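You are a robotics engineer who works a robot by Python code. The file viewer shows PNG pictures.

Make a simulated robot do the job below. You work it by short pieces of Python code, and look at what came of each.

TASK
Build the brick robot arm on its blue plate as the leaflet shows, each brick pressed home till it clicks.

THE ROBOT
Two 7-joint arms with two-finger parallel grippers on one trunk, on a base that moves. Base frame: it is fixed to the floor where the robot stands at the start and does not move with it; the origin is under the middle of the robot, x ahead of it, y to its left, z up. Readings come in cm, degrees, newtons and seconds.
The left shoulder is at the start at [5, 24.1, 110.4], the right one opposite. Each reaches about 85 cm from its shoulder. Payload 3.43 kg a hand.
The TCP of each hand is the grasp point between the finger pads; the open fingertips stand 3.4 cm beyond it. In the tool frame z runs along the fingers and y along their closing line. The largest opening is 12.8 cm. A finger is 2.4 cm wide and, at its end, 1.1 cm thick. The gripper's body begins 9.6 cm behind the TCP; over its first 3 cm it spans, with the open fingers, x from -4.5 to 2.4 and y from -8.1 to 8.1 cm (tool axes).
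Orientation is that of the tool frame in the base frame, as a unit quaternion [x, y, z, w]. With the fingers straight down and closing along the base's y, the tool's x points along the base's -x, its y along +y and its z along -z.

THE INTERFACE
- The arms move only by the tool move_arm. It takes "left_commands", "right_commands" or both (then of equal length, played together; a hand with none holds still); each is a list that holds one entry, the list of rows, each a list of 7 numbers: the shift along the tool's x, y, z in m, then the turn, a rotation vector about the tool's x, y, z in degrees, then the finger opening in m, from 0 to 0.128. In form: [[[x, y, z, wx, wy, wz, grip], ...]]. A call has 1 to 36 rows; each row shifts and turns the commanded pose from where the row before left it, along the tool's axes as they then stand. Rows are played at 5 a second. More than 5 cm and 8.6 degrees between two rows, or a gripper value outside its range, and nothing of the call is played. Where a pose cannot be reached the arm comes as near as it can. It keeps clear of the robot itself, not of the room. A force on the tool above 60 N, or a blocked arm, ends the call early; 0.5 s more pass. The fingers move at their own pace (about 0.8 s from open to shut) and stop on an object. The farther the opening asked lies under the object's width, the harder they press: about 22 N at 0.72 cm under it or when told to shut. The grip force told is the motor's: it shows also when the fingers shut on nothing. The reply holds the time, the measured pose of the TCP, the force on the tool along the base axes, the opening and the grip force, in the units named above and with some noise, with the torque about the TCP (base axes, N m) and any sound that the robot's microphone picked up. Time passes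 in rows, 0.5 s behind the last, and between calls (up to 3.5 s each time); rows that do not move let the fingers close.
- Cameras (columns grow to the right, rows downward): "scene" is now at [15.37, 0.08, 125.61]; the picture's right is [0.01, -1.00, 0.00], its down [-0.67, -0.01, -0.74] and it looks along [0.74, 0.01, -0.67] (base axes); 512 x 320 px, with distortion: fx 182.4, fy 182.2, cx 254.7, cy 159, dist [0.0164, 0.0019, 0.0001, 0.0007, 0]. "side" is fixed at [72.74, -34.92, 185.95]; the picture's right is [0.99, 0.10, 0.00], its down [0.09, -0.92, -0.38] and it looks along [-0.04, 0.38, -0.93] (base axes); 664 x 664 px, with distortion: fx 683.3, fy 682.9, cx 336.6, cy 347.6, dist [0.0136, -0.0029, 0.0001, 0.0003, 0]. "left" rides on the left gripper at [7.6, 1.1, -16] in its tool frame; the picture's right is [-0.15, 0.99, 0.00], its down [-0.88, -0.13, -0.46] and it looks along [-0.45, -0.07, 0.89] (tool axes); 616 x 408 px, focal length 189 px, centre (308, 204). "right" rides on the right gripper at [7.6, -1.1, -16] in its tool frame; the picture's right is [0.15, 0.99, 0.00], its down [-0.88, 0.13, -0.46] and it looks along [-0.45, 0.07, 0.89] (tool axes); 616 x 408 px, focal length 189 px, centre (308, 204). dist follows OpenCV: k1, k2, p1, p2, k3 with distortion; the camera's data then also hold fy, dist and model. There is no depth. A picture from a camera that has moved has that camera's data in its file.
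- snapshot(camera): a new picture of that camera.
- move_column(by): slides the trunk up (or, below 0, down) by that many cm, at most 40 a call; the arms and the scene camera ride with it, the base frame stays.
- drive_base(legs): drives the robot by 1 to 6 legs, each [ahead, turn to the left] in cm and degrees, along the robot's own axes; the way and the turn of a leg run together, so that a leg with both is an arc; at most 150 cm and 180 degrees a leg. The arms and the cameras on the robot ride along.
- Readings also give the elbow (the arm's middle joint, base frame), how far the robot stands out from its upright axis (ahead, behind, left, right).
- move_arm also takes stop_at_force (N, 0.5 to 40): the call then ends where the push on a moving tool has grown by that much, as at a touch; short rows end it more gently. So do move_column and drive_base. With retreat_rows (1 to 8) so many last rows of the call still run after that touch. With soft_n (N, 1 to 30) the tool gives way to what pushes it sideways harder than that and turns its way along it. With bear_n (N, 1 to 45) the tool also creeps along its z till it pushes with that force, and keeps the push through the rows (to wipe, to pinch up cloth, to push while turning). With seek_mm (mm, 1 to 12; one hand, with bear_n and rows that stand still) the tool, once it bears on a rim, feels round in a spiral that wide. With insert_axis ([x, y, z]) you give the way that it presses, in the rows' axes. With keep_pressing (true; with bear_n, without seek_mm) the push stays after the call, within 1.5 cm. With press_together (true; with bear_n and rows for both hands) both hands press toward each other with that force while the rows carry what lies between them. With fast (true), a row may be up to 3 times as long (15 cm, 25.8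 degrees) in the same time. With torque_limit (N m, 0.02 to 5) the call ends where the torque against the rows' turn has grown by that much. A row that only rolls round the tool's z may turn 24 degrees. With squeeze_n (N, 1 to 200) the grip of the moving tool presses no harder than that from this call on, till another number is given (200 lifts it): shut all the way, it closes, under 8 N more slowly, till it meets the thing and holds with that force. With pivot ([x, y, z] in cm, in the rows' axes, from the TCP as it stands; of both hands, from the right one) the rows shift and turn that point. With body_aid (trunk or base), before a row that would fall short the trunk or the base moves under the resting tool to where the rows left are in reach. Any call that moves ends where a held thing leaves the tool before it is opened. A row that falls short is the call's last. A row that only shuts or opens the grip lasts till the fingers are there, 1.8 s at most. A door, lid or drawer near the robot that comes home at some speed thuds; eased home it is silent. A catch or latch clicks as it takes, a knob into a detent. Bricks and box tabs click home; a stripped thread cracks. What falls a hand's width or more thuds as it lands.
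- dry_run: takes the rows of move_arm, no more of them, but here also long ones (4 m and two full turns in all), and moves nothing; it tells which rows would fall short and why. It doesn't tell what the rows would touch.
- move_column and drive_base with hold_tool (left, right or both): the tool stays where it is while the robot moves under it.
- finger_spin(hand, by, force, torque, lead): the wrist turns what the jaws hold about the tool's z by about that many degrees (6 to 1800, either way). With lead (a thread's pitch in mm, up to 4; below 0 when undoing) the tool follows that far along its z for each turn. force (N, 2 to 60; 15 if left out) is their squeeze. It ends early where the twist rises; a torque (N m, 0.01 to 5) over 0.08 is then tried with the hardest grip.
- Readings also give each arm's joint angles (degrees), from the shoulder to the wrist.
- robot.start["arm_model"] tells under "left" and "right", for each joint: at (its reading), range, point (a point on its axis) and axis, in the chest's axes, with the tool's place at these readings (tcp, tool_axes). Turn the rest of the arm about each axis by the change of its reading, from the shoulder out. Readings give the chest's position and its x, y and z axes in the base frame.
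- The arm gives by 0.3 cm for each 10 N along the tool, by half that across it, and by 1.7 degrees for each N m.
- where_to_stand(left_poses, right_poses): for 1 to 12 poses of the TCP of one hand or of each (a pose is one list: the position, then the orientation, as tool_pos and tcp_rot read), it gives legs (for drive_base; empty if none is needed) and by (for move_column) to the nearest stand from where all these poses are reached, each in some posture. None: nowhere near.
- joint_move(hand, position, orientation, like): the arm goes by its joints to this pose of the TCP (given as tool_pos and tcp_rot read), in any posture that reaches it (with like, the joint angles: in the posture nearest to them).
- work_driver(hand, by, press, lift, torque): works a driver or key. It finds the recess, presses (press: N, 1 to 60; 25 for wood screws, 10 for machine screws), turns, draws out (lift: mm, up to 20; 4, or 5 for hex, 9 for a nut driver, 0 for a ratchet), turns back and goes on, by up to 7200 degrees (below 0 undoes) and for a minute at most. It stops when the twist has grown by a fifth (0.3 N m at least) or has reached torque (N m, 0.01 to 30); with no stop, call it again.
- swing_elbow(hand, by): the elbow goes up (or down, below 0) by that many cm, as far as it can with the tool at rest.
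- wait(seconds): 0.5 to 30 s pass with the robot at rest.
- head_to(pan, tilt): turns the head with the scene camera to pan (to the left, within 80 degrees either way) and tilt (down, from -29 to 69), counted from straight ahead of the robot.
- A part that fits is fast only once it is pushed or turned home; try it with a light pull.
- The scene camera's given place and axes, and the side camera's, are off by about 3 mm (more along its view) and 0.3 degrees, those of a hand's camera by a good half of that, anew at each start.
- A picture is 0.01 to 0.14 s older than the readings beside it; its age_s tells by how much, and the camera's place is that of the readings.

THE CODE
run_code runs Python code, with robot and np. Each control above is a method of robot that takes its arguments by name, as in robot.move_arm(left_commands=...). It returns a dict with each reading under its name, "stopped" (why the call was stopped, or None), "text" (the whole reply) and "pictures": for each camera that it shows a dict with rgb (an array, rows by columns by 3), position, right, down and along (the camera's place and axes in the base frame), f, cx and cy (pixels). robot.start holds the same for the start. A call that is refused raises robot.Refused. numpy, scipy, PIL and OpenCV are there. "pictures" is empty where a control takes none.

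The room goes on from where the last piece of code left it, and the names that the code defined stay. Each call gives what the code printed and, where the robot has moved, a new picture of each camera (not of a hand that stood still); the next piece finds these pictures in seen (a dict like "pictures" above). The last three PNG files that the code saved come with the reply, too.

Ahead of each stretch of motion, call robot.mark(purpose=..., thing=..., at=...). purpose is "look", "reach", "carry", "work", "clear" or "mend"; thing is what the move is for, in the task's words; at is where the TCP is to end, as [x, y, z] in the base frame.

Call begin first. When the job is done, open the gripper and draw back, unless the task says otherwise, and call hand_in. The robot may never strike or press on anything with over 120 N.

Request:
begin()

```text
The code runs in /workdir/runs/start0.
time_s: 0.0
left_tool_pos: [36.69, 24.23, 110.89]
left_tcp_rot: [0.0, 1.0, 0.0, 0.0]
left_wrist_force: [0.1, -0.3, -0.1]
left_moment: [0.04, -0.03, -0.02]
left_width: 12.78
left_gripper_force: 0.0
left_joint angles: [-20.0, 136.8, 46.7, 106.1, 136.3, -92.0, 44.4]
left_elbow: [14.54, 44.18, 132.11]
right_tool_pos: [37.13, -1.94, 107.77]
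right_tcp_rot: [0.0, 1.0, 0.0, 0.0]
right_wrist_force: [-0.3, 0.3, 0.2]
right_moment: [0.01, 0.04, -0.04]
right_width: 12.82
right_gripper_force: 0.0
right_joint angles: [108.1, 14.0, -72.0, 94.5, -69.5, 109.9, -93.1]
right_elbow: [33.89, -29.84, 120.37]
trunk travel left (down, up): [-27.5, 12.6]
robot x, y, heading: [0.4, 0.25, 0.2]
stands out: [41.7, 28.0, 51.7, 35.9]
chest position: [-0.02, 0.01, 110.33]
chest axes: [[1.0, 0.0, 0.0], [0.0, 1.0, 0.0], [0.0, 0.0, 1.0]]
head pan, tilt: [0.6, 41.8]
at 0 s; pictures: scene, right, left, side
```

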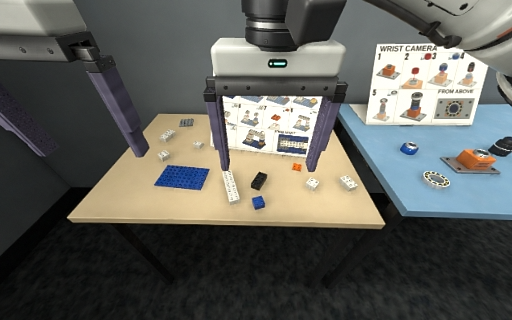

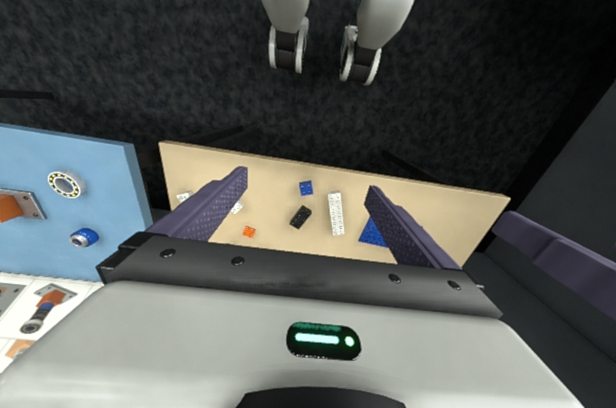

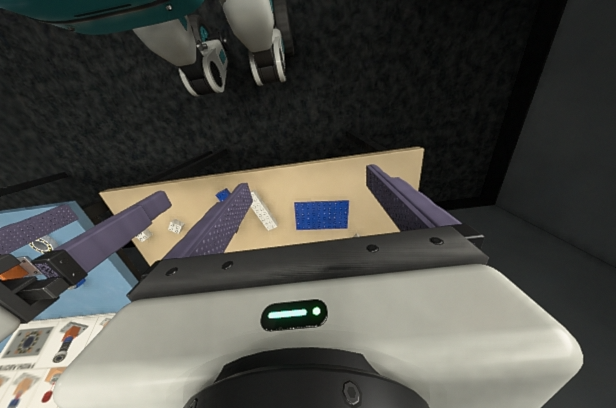

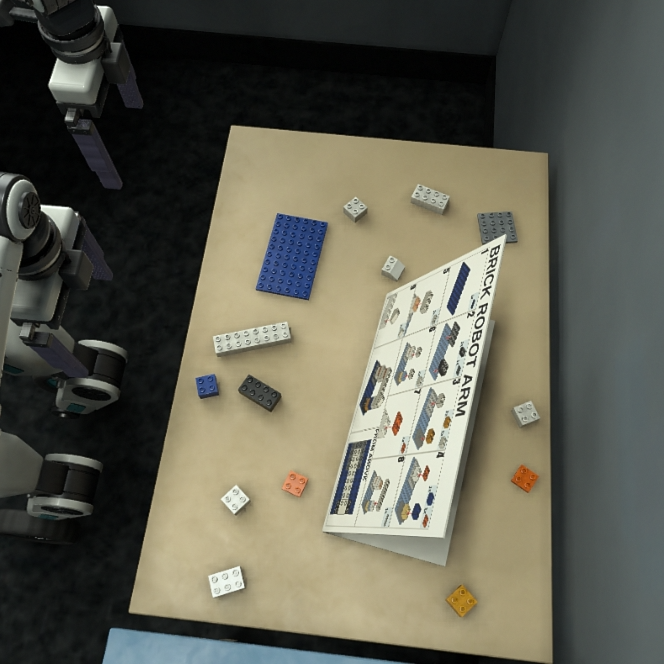

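```python
import cv2, json, os
from PIL import Image
print(robot.start.keys())
for k,v in robot.start['pictures'].items():
    print(k,{a:(b if a!='rgb' else b.shape) for a,b in v.items()})
print(robot.start['arm_model'])
print([m for m in dir(robot) if not m.startswith('_')])
def crop(p,box,s,name,rot=0):
    im=Image.fromarray(p['rgb'] if isinstance(p,dict) else p).crop(box)
    im=im.resize((int(im.width*s),int(im.height*s)),Image.LANCZOS)
    if rot: im=im.rotate(rot,expand=True)
    im.save(name)
P0=robot.start['pictures']
crop(P0['side'],(310,225,520,575),4,'a.png',90)
crop(P0['scene'],(60,80,390,230),4,'b.png')
```

```text
dict_keys(['stopped', 'text', 'time_s', 'left_tool_pos', 'left_tcp_rot', 'left_wrist_force', 'left_moment', 'left_width', 'left_gripper_force', 'left_joint angles', 'left_elbow', 'right_tool_pos', 'right_tcp_rot', 'right_wrist_force', 'right_moment', 'right_width', 'right_gripper_force', 'right_joint angles', 'right_elbow', 'trunk travel left (down, up)', 'robot x, y, heading', 'stands out', 'chest position', 'chest axes', 'head pan, tilt', 'pictures', 'arm_model'])
scene {'position': array([1.5370e+01, 8.0000e-02, 1.2561e+02]), 'right': array([ 0.0098, -1.    ,  0.    ]), 'down': array([-0.6671, -0.0065, -0.745 ]), 'along': array([ 0.7449,  0.0073, -0.6671]), 'f': 182.4, 'cx': 254.7, 'cy': 159.0, 'fy': 182.2, 'dist': array([0.0164, 0.0019, 0.0001, 0.0007, 0.    ]), 'model': 'radial', 'age_s': 0.016, 'rgb': (320, 512, 3)}
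right {'position': array([ 29.55,  -3.1 , 123.7 ]), 'right': array([-1.460e-01,  9.893e-01,  2.000e-04]), 'down': array([0.8801, 0.1298, 0.4566]), 'along': array([ 0.4517,  0.0669, -0.8897]), 'f': 188.7, 'cx': 308.0, 'cy': 204.0, 'age_s': 0.028, 'rgb': (408, 616, 3)}
left {'position': array([ 29.16,  25.7 , 126.96]), 'right': array([ 0.1455,  0.9894, -0.0025]), 'down': array([ 0.8811, -0.1284,  0.4552]), 'along': array([ 0.4501, -0.0683, -0.8903]), 'f': 188.7, 'cx': 308.0, 'cy': 204.0, 'age_s': 0.05, 'rgb': (408, 616, 3)}
side {'position': array([ 72.74, -34.92, 185.95]), 'right': array([0.9949, 0.1008, 0.    ]), 'down': array([ 0.0933, -0.9214, -0.3772]), 'along': array([-0.038 ,  0.3753, -0.9261]), 'f': 683.3, 'cx': 336.6, 'cy': 347.6, 'fy': 682.9, 'dist': array([ 0.0136, -0.0029,  0.0001,  0.0003,  0.    ]), 'model': 'radial', 'age_s': 0.066, 'rgb': (664, 664, 3)}
{'left': {'at': [-20.01, 136.77, 46.67, 106.09, 136.3, -91.98, 44.41], 'range': [[-66.0, 170.0], [-23.0, 147.0], [-147.0, 147.0], [2.0, 144.0], [-164.0, 164.0], [-115.0, 115.0], [-172.0, 172.0]], 'point': [[5.0, 17.68, 0.0], [5.0, 24.12, 0.0], [7.32, 30.48, 6.37], [14.36, 44.29, 21.69], [22.14, 38.6, 23.47], [36.71, 24.33, 24.17], [36.71, 24.33, 18.67]], 'axis': [[0.0, -1.0, 0.0], [0.9397, 0.0, -0.3421], [-0.2493, -0.6849, -0.6847], [0.5228, 0.5, -0.6905], [-0.7141, 0.6991, -0.0345], [-0.6996, -0.7146, 0.0], [0.0, 0.0, 1.0]], 'slides': [False, False, False, False, False, False, False], 'tcp': [36.71, 24.34, 0.57], 'tool_axes': [[-1.0, -0.0003, 0.0], [-0.0003, 1.0, 0.0], [0.0, 0.0, -1.0]]}, 'right': {'at': [108.14, 14.02, -72.04, 94.46, -69.46, 109.89, -93.08], 'range': [[-66.0, 170.0], [-23.0, 147.0], [-147.0, 147.0], [2.0, 144.0], [-164.0, 164.0], [-115.0, 115.0], [-172.0, 172.0]], 'point': [[5.0, -17.67, 0.0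], [5.0, -24.11, 0.0], [13.57, -26.37, 2.81], [33.83, -29.78, 10.09], [36.17, -21.1, 14.02], [37.21, -1.95, 20.96], [37.21, -1.95, 15.46]], 'axis': [[0.0, -1.0, 0.0], [0.3113, 0.0, -0.9503], [0.922, -0.2422, 0.302], [-0.3671, -0.2992, 0.8807], [0.0509, 0.939, 0.3402], [-0.9985, 0.054, 0.0004], [-0.0004, 0.0, -1.0]], 'slides': [False, False, False, False, False, False, False], 'tcp': [37.2, -1.95, -2.64], 'tool_axes': [[-1.0, 0.0003, 0.0004], [0.0003, 1.0, 0.0], [-0.0004, 0.0, -1.0]]}}
['Refused', 'start']
at 0 s; pictures: a.png, b.png
```

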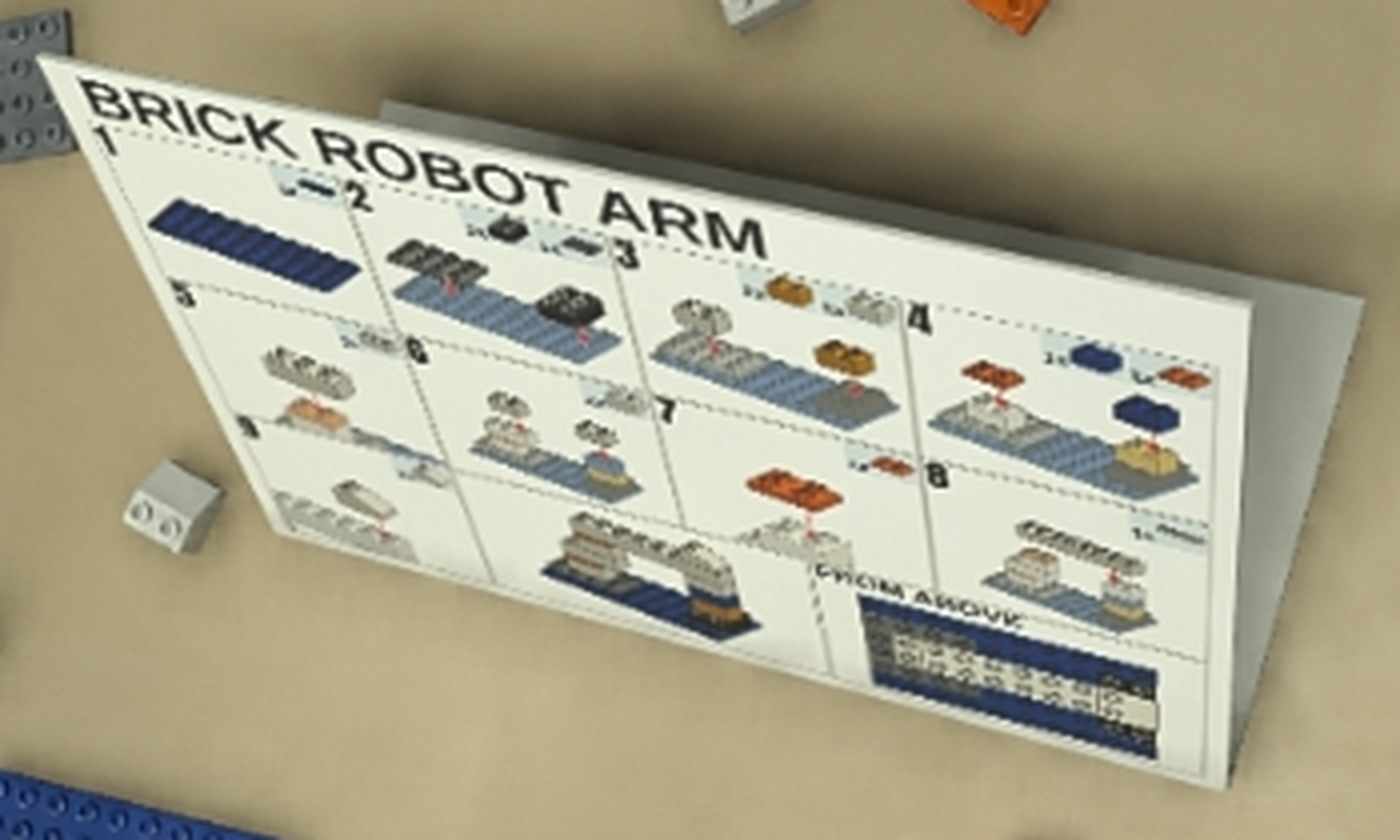

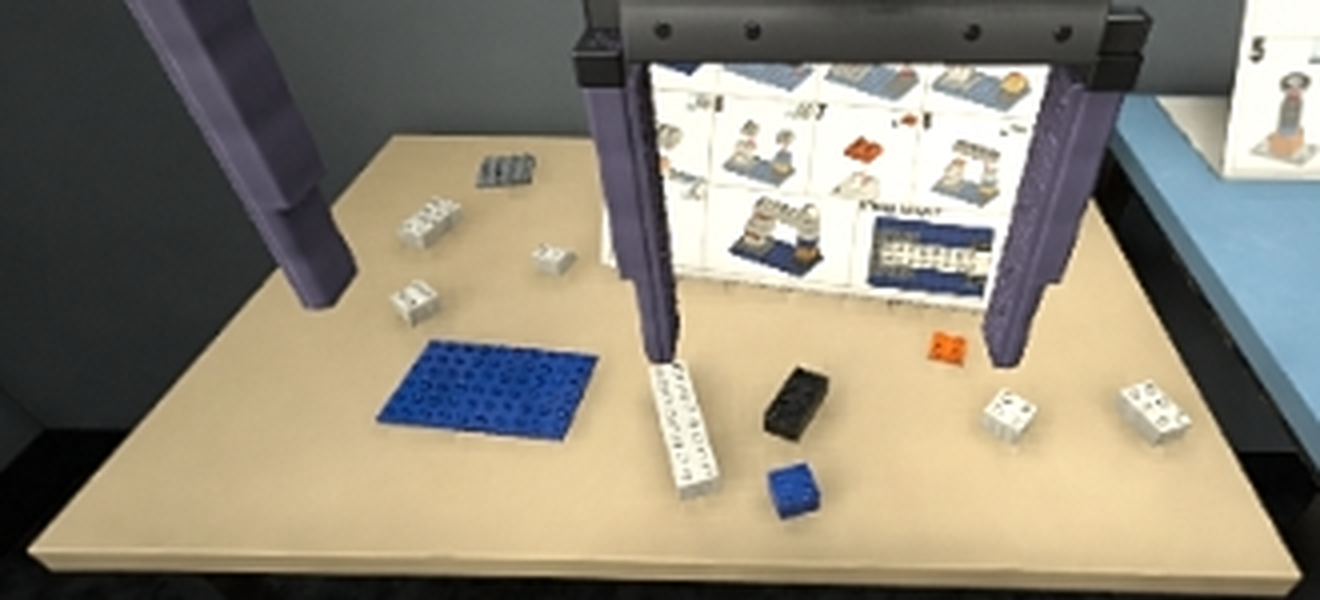

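```python
from scipy.spatial.transform import Rotation as Rot
from scipy.optimize import least_squares
np.set_printoptions(precision=3,suppress=True,linewidth=150)
def Kd(p):
    K=np.array([[p['f'],0,p['cx']],[0,p.get('fy',p['f']),p['cy']],[0,0,1.]])
    return K,np.array(p.get('dist',np.zeros(5)),float)
def Rcam(p):
    R=np.array([p['right'],p['down'],p['along']],float)
    u,s,vt=np.linalg.svd(R); return u@vt
def proj(p,X):
    X=np.asarray(X,float); sh=X.shape[:-1]
    Xc=(X.reshape(-1,3)-p['position'])@Rcam(p).T
    K,d=Kd(p)
    x=Xc[:,0]/Xc[:,2]; y=Xc[:,1]/Xc[:,2]; r2=x*x+y*y
    rad=1+d[0]*r2+d[1]*r2**2+d[4]*r2**3
    xd=x*rad+2*d[2]*x*y+d[3]*(r2+2*x*x); yd=y*rad+d[2]*(r2+2*y*y)+2*d[3]*x*y
    return np.stack([K[0,0]*xd+K[0,2],K[1,1]*yd+K[1,2]],-1).reshape(sh+(2,))
def ray(p,uv):
    K,d=Kd(p)
    n=cv2.undistortPoints(np.asarray(uv,float).reshape(-1,1,2),K,d).reshape(-1,2)
    v=np.c_[n,np.ones(len(n))]@Rcam(p)
    return v/np.linalg.norm(v,axis=1,keepdims=True)
def onz(p,uv,z):
    v=ray(p,uv); t=(z-p['position'][2])/v[:,2]
    o=p['position']+v*t[:,None]
    return o[0] if np.ndim(uv)==1 else o
def tri(obs):
    A=np.zeros((3,3));b=np.zeros(3)
    for p,uv in obs:
        v=ray(p,uv)[0]; M=np.eye(3)-np.outer(v,v); A+=M; b+=M@p['position']
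    X=np.linalg.solve(A,b)
    return X,[proj(p,X)-np.array(uv) for p,uv in obs]
def snap(cam,n=1):
    ps=[robot.snapshot(camera=cam)['pictures'][cam] for i in range(n)]
    p=dict(ps[-1]); p['f32']=np.mean([q['rgb'].astype(np.float32) for q in ps],0)
    p['rgb']=np.clip(p['f32']+0.5,0,255).astype(np.uint8)
    for k in ('position','right','down','along'): p[k]=np.mean([q[k] for q in ps],0)
    return p
S0=snap('side',8); C0=snap('scene',8); L0=snap('left',4); R0=snap('right',4)
print(tri([(S0,(129,612)),(C0,(385.5,223.5))]))
print(tri([(S0,(231,125.5)),(C0,(67.5,217.5))]))
print(tri([(S0,(257,290)),(C0,(154.5,184.5))]))
print(tri([(S0,(309,298)),(C0,(168,165.5))]))
src=np.float32([[504,235],[447,538],[323,531],[386,295]])
H=cv2.getPerspectiveTransform(src,np.float32([[0,0],[1400,0],[1400,990],[0,990]]))
Image.fromarray(cv2.warpPerspective(S0['rgb'],H,(1400,1000),flags=cv2.INTER_CUBIC)).save('a.png')
crop(S0,(170,160,560,420),3.5,'b.png')
crop(S0,(170,380,560,640),3.5,'c.png')
```

```text
(array([ 42.095, -36.061,  77.857]), [array([-0.341,  0.284]), array([-0.251, -0.11 ])])
(array([42.997, 53.417, 78.17 ]), [array([0.038, 0.173]), array([-0.16 , -0.013])])
(array([51.842, 24.401, 80.563]), [array([ -4.315, -37.833]), array([23.864,  3.374])])
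(array([61.306, 24.371, 79.236]), [array([ -2.771, -37.208]), array([20.042,  3.967])])
at 0 s; pictures: a.png, b.png, c.png
```

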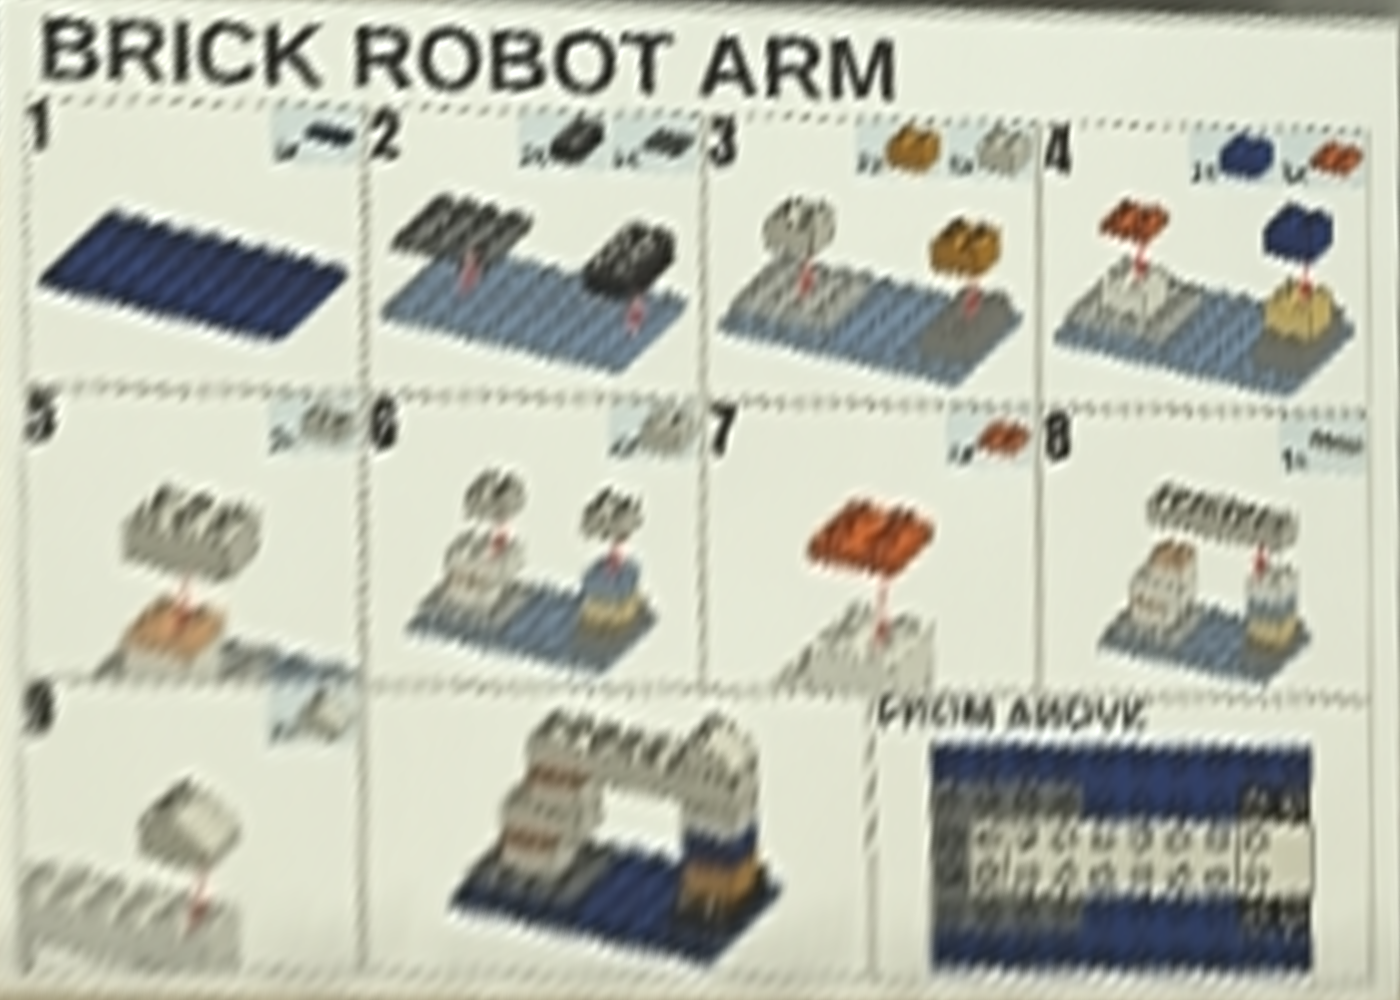

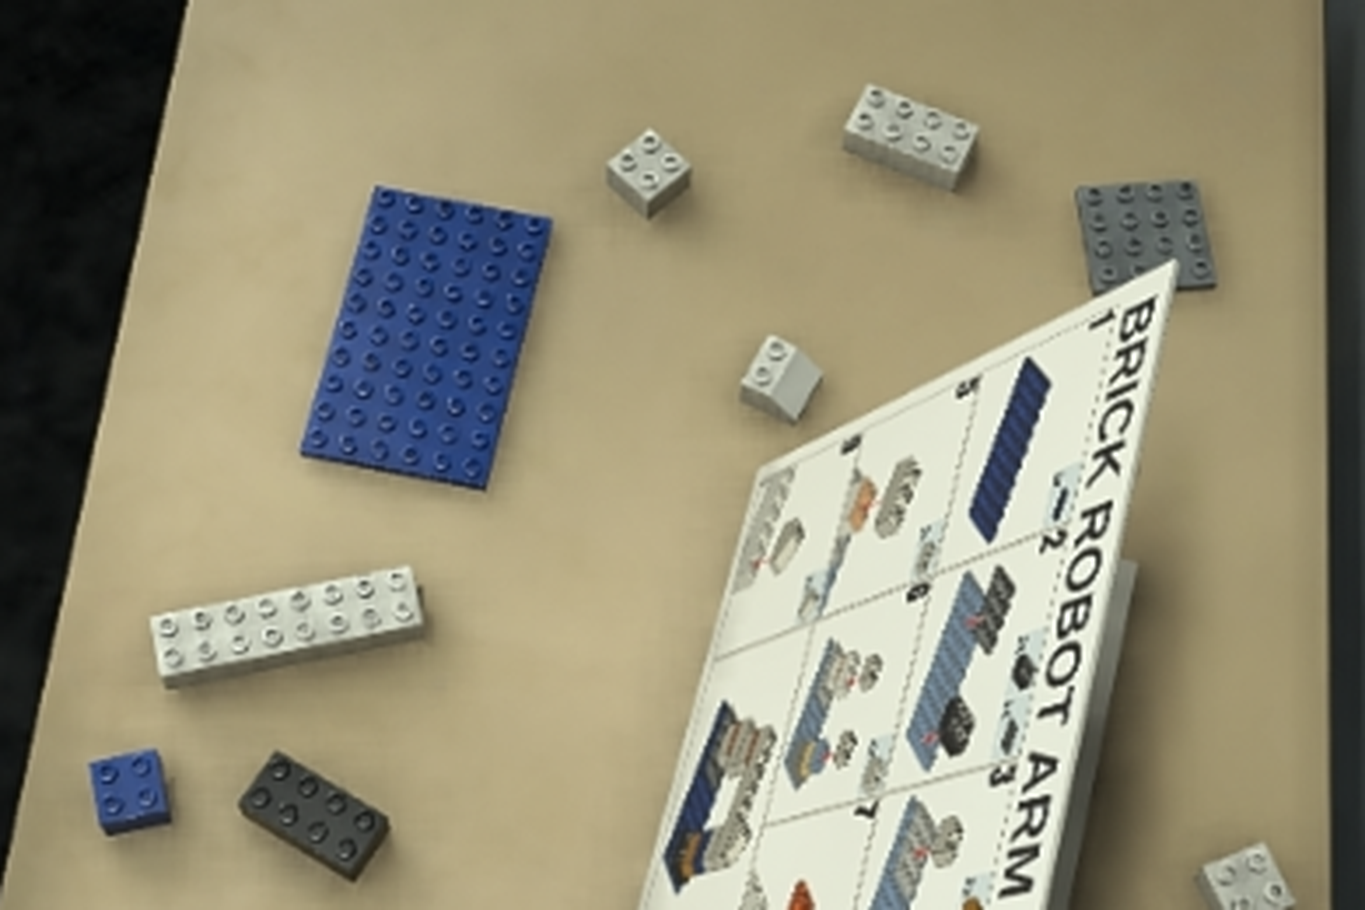

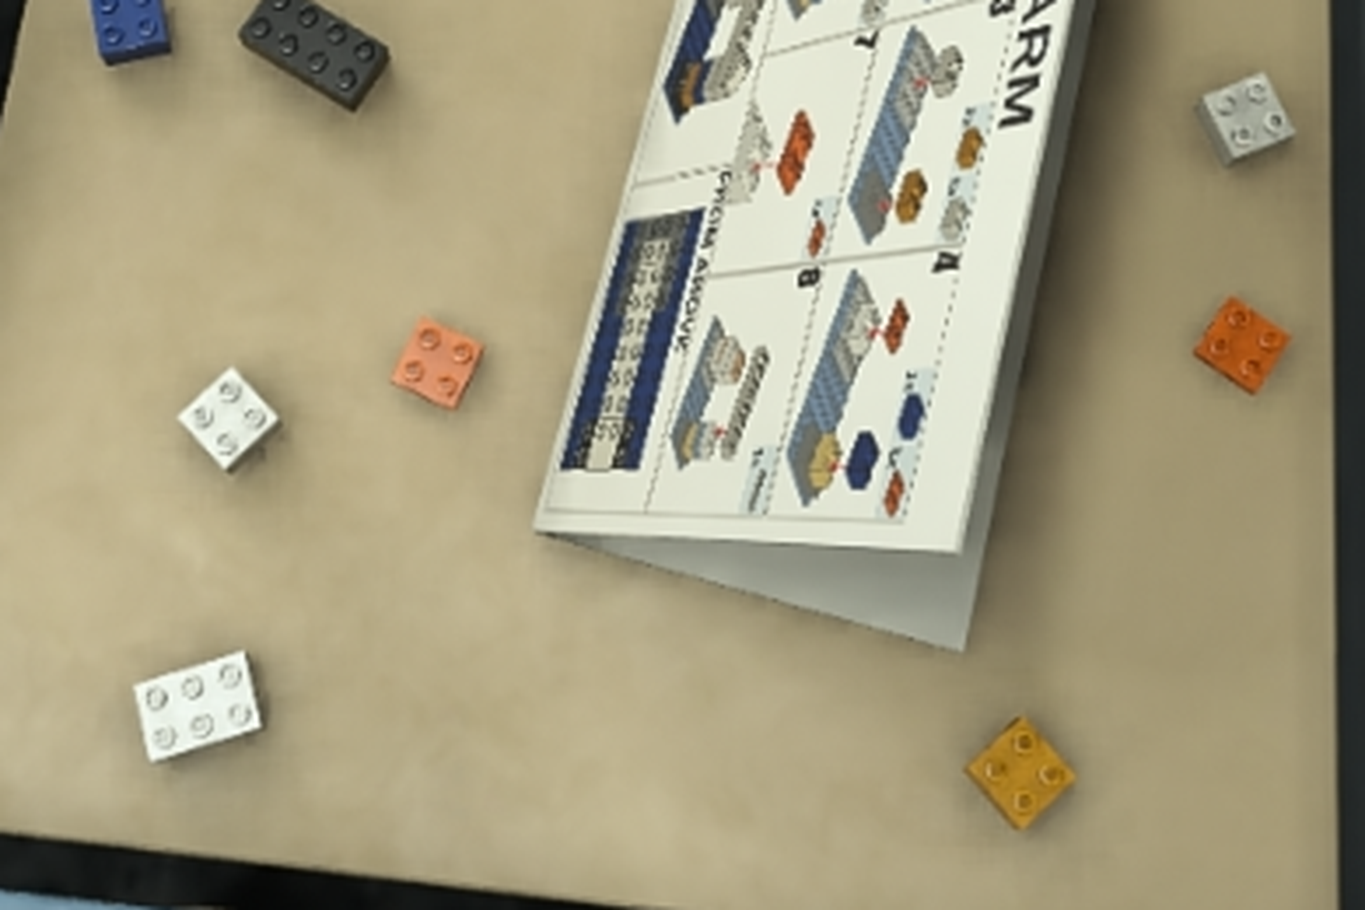

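```python
TZ=78.0
def b2s(u,v): return (170+(u+0.5)/3.5-0.5,160+(v+0.5)/3.5-0.5)
def c2s(u,v): return (170+(u+0.5)/3.5-0.5,380+(v+0.5)/3.5-0.5)
parts={
'base':([b2s(376,185),b2s(553,218),b2s(487,485),b2s(301,452)],0.64),
'w22a':([b2s(651,129),b2s(692,170),b2s(648,203),b2s(607,166)],1.92),
'w24':([b2s(868,84),b2s(980,125),b2s(956,173),b2s(844,129)],1.92),
'grey':([b2s(1076,186),b2s(1197,180),b2s(1216,284),b2s(1093,292)],0.64),
'w28':([b2s(151,617),b2s(411,566),b2s(424,623),b2s(163,674)],1.92),
'blue':([b2s(90,763),b2s(157,750),b2s(170,810),b2s(102,824)],1.92),
'black':([b2s(275,751),b2s(387,817),b2s(353,870),b2s(239,803)],1.92),
'orA':([c2s(424,316),c2s(486,344),c2s(456,406),c2s(391,376)],0.64),
'w22b':([c2s(233,367),c2s(279,416),c2s(226,467),c2s(178,417)],1.92),
'w23':([c2s(135,685),c2s(245,651),c2s(262,723),c2s(152,760)],1.92),
'w22c':([c2s(1202,98),c2s(1267,72),c2s(1296,128),c2s(1232,156)],1.92),
'orB':([c2s(1234,295),c2s(1292,336),c2s(1254,391),c2s(1195,347)],0.64),
'yellow':([c2s(1021,715),c2s(1077,775),c2s(1021,828),c2s(966,768)],1.92),
}
for k,(uv,h) in parts.items():
    X=onz(S0,np.array(uv),TZ+h)
    e=np.roll(X,-1,0)-X
    print(k,X.mean(0),np.linalg.norm(e,axis=1),np.degrees(np.arctan2(e[:,1],e[:,0])))
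print('slope',onz(S0,b2s(780,372),TZ+1.5))
print('leaflet feet',onz(S0,np.array([[323,531],[386,294],[445,565],[494,320]]),TZ))
print('table',onz(S0,np.array([[129,612],[231,125.5],[548,153],[552,660]]),TZ))
print('wheels',onz(S0,np.array([[126,370],[102,480]]),12))
print(tri([(S0,(447,538)),(S0,(447,538))]) if 0 else '')
for z in (95,100,105): print(z,onz(S0,np.array([[447,538],[505,236]]),z))
```

```text
base [58.63  25.743 78.64 ] [ 9.55  15.886  9.545 16.073] [ -6.469 -95.9   174.651  84.116]
w22a [68.98  35.945 79.92 ] [3.303 3.069 3.099 3.261] [ -44.436 -133.201  138.921   50.407]
w24 [82.479 39.749 79.92 ] [6.325 3.296 6.342 3.148] [ -18.342 -109.979  160.322   69.679]
grey [95.039 35.214 78.64 ] [6.4   6.327 6.4   6.435] [   9.021  -80.8   -170.016   99.208]
w28 [53.974  8.581 79.92 ] [12.743  3.095 12.667  3.059] [  18.01   -70.986 -162.161  110.45 ]
blue [47.865 -0.577 79.92 ] [3.171 3.084 3.191 3.115] [  17.6    -69.043 -161.824  110.542]
black [56.577 -0.855 79.92 ] [6.295 2.975 6.346 3.014] [ -25.527 -114.275  154.837   64.739]
orA [ 64.17  -14.849  78.64 ] [3.089 3.049 3.22  3.042] [ -18.41  -109.278  161.382   68.252]
w22b [ 55.399 -18.46   79.92 ] [3.03  3.108 3.101 3.166] [ -39.327 -129.26   141.733   49.472]
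w23 [ 56.012 -30.412  79.92 ] [4.751 3.001 4.726 3.1  ] [  22.405  -67.411 -156.399  113.063]
w22c [99.972 -0.027 79.92 ] [3.374 2.885 3.345 2.974] [  27.699  -63.153 -150.771  117.441]
orB [100.007 -10.371  78.64 ] [3.04  3.149 3.122 3.086] [ -31.847 -122.86   146.939   55.609]
yellow [ 90.424 -29.552  79.92 ] [3.186 3.204 3.134 3.2  ] [ -41.647 -134.542  138.33    46.382]
slope [76.629 24.732 79.5  ]
leaflet feet [[ 69.296 -21.67   78.   ]
 [ 75.94   19.853  78.   ]
 [ 88.133 -24.758  78.   ]
 [ 94.923  16.715  78.   ]]
table [[ 42.177 -36.017  78.   ]
 [ 42.936  53.597  78.   ]
 [104.703  53.184  78.   ]
 [103.881 -36.179  78.   ]]
wheels [[ 9.481 23.297 12.   ]
 [ 9.898 -6.634 12.   ]]

95 [[ 85.833 -23.008  95.   ]
 [ 92.897  22.991  95.   ]]
100 [[ 85.113 -23.663 100.   ]
 [ 91.789  19.807 100.   ]]
105 [[ 84.393 -24.318 105.   ]
 [ 90.681  16.624 105.   ]]
at 0 s; pictures: none, as the robot has not moved
```

```python
print(tri([(R0,(288,52)),(L0,(205,75)),(S0,(72,485))]))
print(tri([(R0,(360,58)),(L0,(268,62)),(S0,(98,372))]))
def gam(p,g=0.5): return (255*(p['rgb']/255.)**g).astype(np.uint8)
Image.fromarray(gam(S0)).resize((1200,1200),Image.LANCZOS).save('a.png')
Image.fromarray(gam(C0)).resize((1280,800),Image.LANCZOS).save('b.png')
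Image.fromarray(np.vstack([gam(L0),gam(R0)])).resize((1109,1469),Image.LANCZOS).save('c.png')
def Rdown(yaw,tilt=0):
    # yaw: turn about base z from the start orientation
    return Rot.from_euler('z',yaw,degrees=True)*Rot.from_quat([0,1,0,0])
def pose(p,R): return [float(x) for x in p]+[float(x) for x in R.as_quat()]
for nm,p,yaw in [('w22c',(100,0,82),27.7),('orB',(100,-10.4,82),-32),('yellow',(90.4,-29.5,82),-42),('grey',(95,35.2,82),9)]:
    for h in ('left','right'):
        try:
            r=robot.where_to_stand(**{h+'_poses':[pose(p,Rdown(yaw))]}); print(nm,h,r['text'])
        except Exception as e: print(nm,h,e)
```

```text
(array([ 12.722, -12.724,  38.013]), [array([ 0.342, -1.167]), array([1.103, 2.125]), array([-2.018,  0.563])])
(array([11.862, 13.104, 38.566]), [array([-1.029,  2.522]), array([1.191, 0.399]), array([-4.537,  0.311])])
w22c left legs: [[0.0, 18.4], [23.72, 0.0], [0.0, -108.4]]
by: 0.0
w22c right legs: [[0.0, -18.4], [23.72, 0.0], [0.0, 108.4]]
by: 0.0
orB left legs: [[0.0, -18.4], [23.72, 0.0], [0.0, -71.6]]
by: 0.0
orB right legs: [[0.0, -18.4], [23.72, 0.0], [0.0, 108.4]]
by: 0.0
yellow left legs: [[0.0, -18.4], [23.72, 0.0], [0.0, -71.6]]
by: 0.0
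yellow right legs: [[0.0, -18.4], [23.72, 0.0], [0.0, 48.4]]
by: 0.0
grey left legs: [[0.0, 33.7], [27.04, 0.0], [0.0, -63.7]]
by: 0.0
grey right legs: [[0.0, 57.5], [97.79, 0.0], [0.0, -57.5]]
by: 0.0
at 0 s; pictures: scene, side, a.png, b.png, c.png
```

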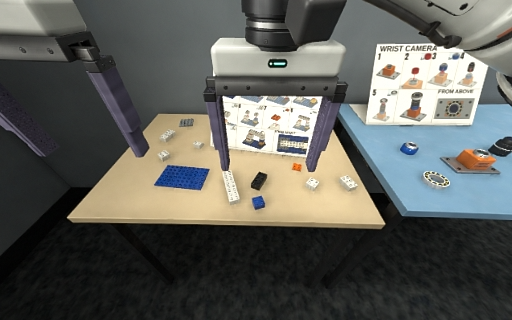

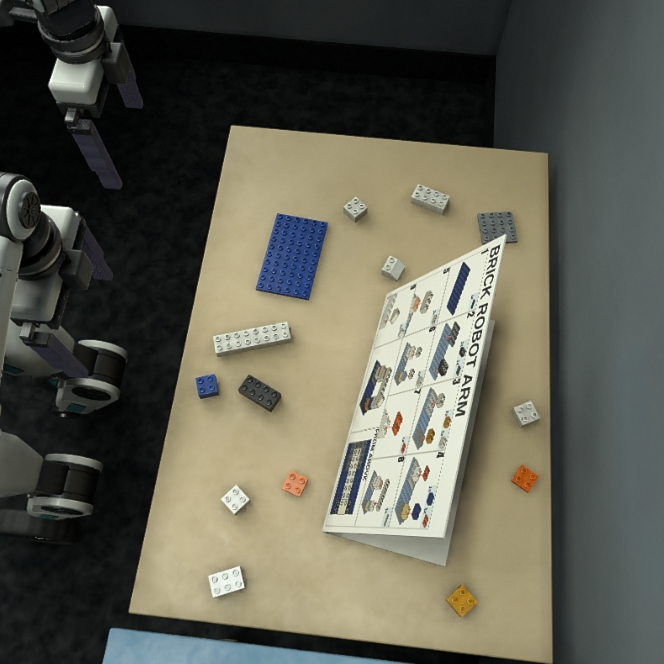

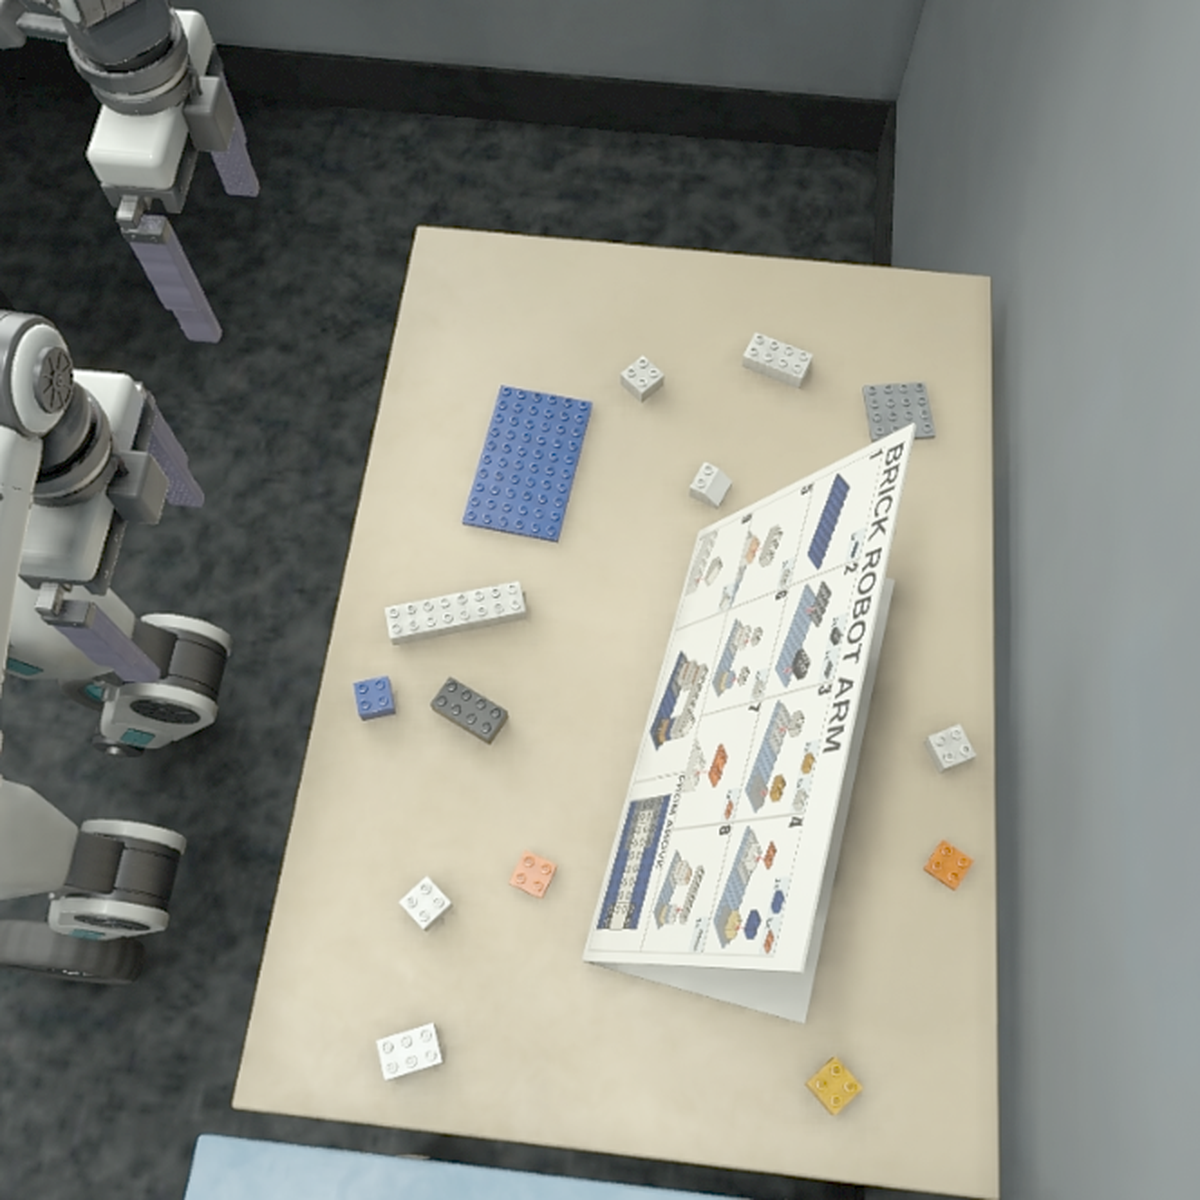

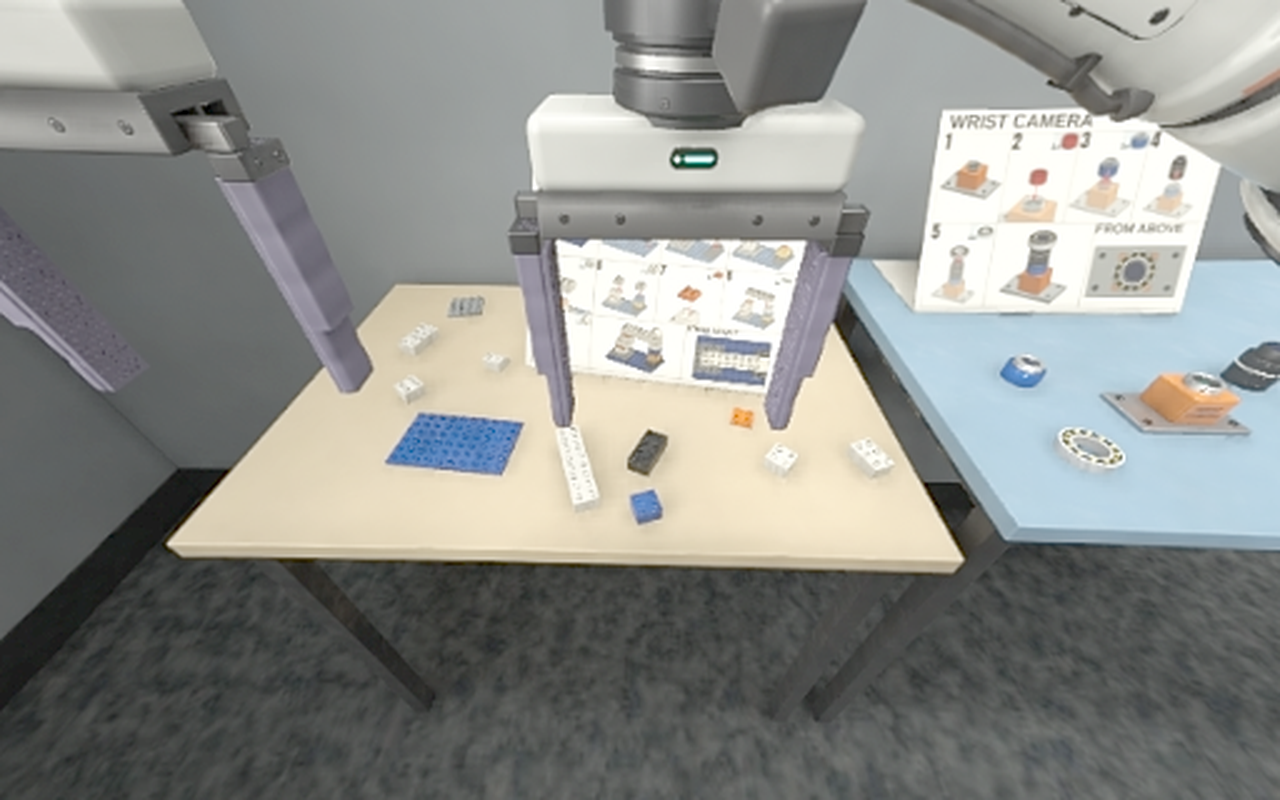

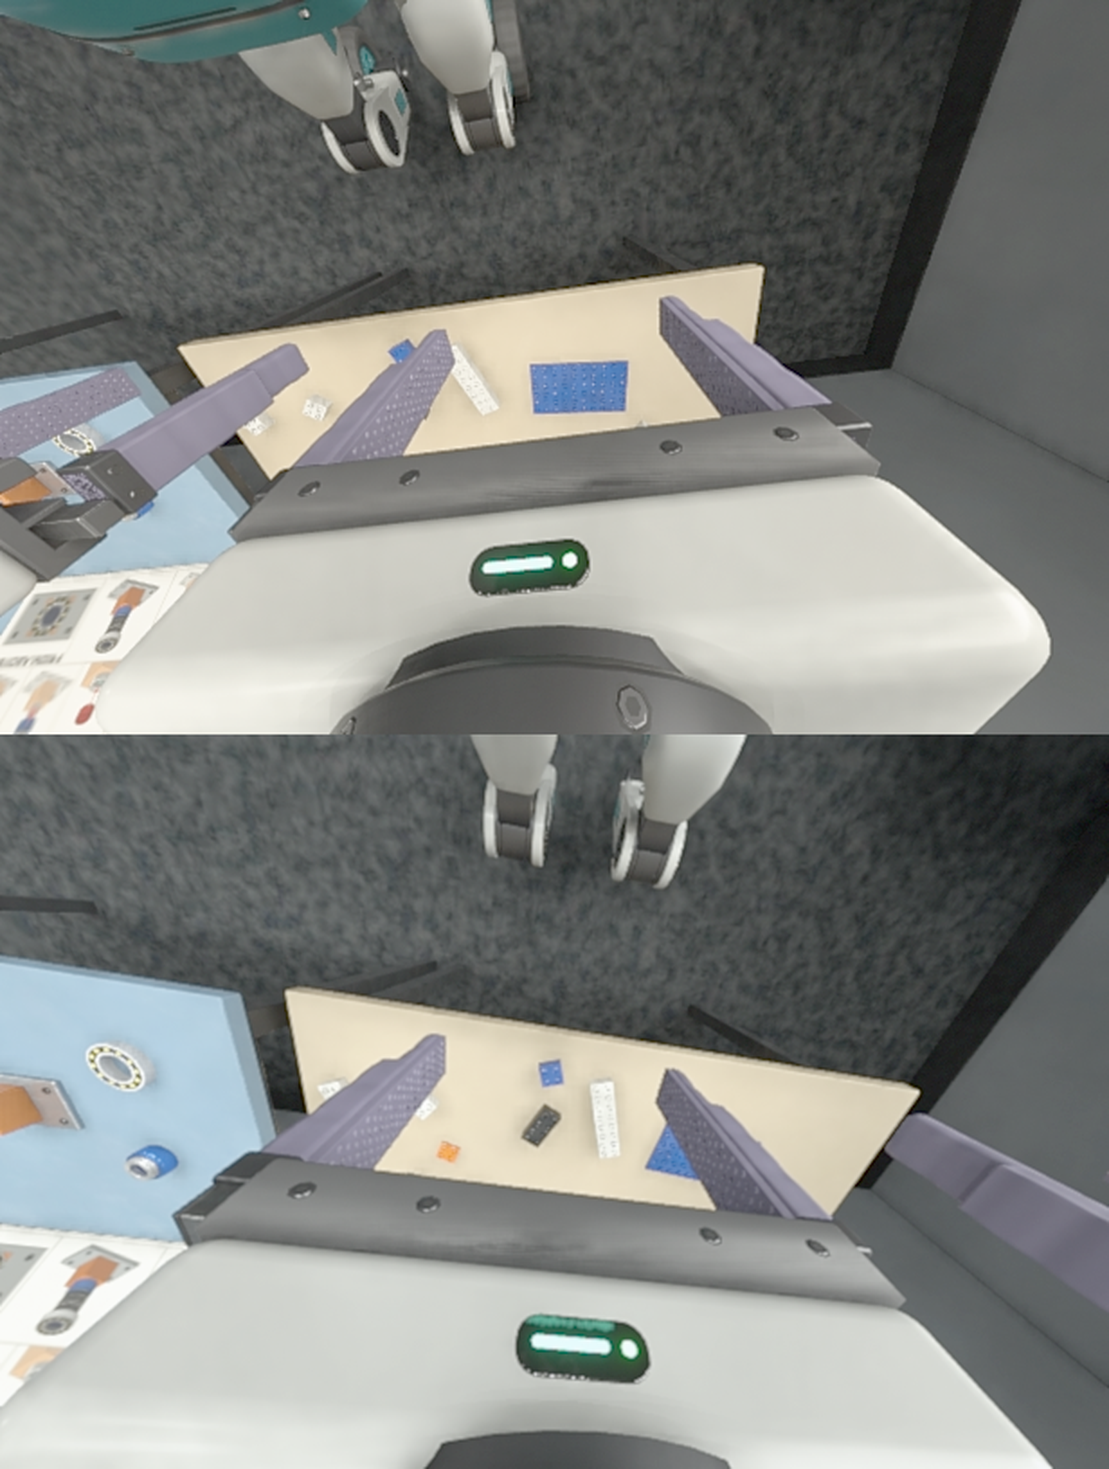

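```python
import time
s=1200/664
print('floor corner',onz(S0,np.array([878,152])/s,0), onz(S0,np.array([878,255])/s,0),onz(S0,np.array([260,103])/s,0))
print('wall corner',tri([(S0,np.array([896,100])/s),(C0,np.array([178,468])/2.5),(L0,np.array([890,368])/1.8)]))
print('legs',tri([(C0,np.array([428,705])/2.5),(R0,np.array([692,1010-734.5])/1.8),(L0,np.array([626,240])/1.8)]))
print('legs',tri([(C0,np.array([778,715])/2.5),(R0,np.array([468,966-734.5])/1.8),(L0,np.array([408,272])/1.8)]))
print('wheel',[onz(S0,np.array([142,962])/s,z) for z in (10,15,20)])
# hand geometry
def toolc(r,h,X): 
    return Rot.from_quat(r[h+'_tcp_rot']).inv().apply(np.array(X)-np.array(r[h+'_tool_pos']))
def onx(p,uv,x):
    v=ray(p,uv)[0]; return p['position']+v*(x-p['position'][0])/v[0]
for nm,uv,x in [('cam bottom',(742,112),30.5),('cam bottom r',(825,98),30.5),('cam top',(867,3),28),('white tl',(527,120),34.8),('white tr',(864,120),34.8),('white bot',(537,192),34.8),('rail bot',(540,238),34.8),('tipL',(563,428),37.1),('tipR',(778,429),37.1),('wrist l',(613,80),37.1)]:
    print(nm,toolc(robot.start,'right',onx(C0,np.array(uv)/2.5,x)))
r=robot.dry_run(right_commands=[[[ -0.1,0,0.05,0,0,0,0.1]]]); print(r)
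```

```text
floor corner [106.724 144.104   0.   ] [107.227 119.689   0.   ] [-14.023 144.184   0.   ]
wall corner (array([107.358, 144.83 ,  11.532]), [array([-0.927,  1.651]), array([0.485, 0.66 ]), array([1.812, 1.087])])
legs (array([46.945, 47.833,  3.732]), [array([ 0.425, -1.436]), array([ 0.031, -1.603]), array([0.468, 0.406])])
legs (array([ 45.728, -30.864,   1.672]), [array([-1.631, -0.351]), array([-1.413,  0.772]), array([-0.436, -1.128])])
wheel [array([  6.388, -19.721,  10.   ]), array([  8.274, -20.153,  15.   ]), array([ 10.16 , -20.585,  20.   ])]
cam bottom [  6.63   -0.81  -15.187]
cam bottom r [  6.63   -3.051 -15.506]
cam top [  9.13   -2.605 -17.52 ]
white tl [  2.33    6.267 -14.173]
white tr [  2.33   -6.098 -14.158]
white bot [  2.33    6.275 -11.648]
rail bot [ 2.33   6.427 -9.739]
tipL [0.03  7.262 4.459]
tipR [ 0.03  -7.335  4.404]
wrist l [  0.03    3.17  -15.101]
{'stopped': None, 'text': 'every row is in reach', 'every row is in reach': '', 'pictures': {}}
at 0 s; pictures: scene, side
```

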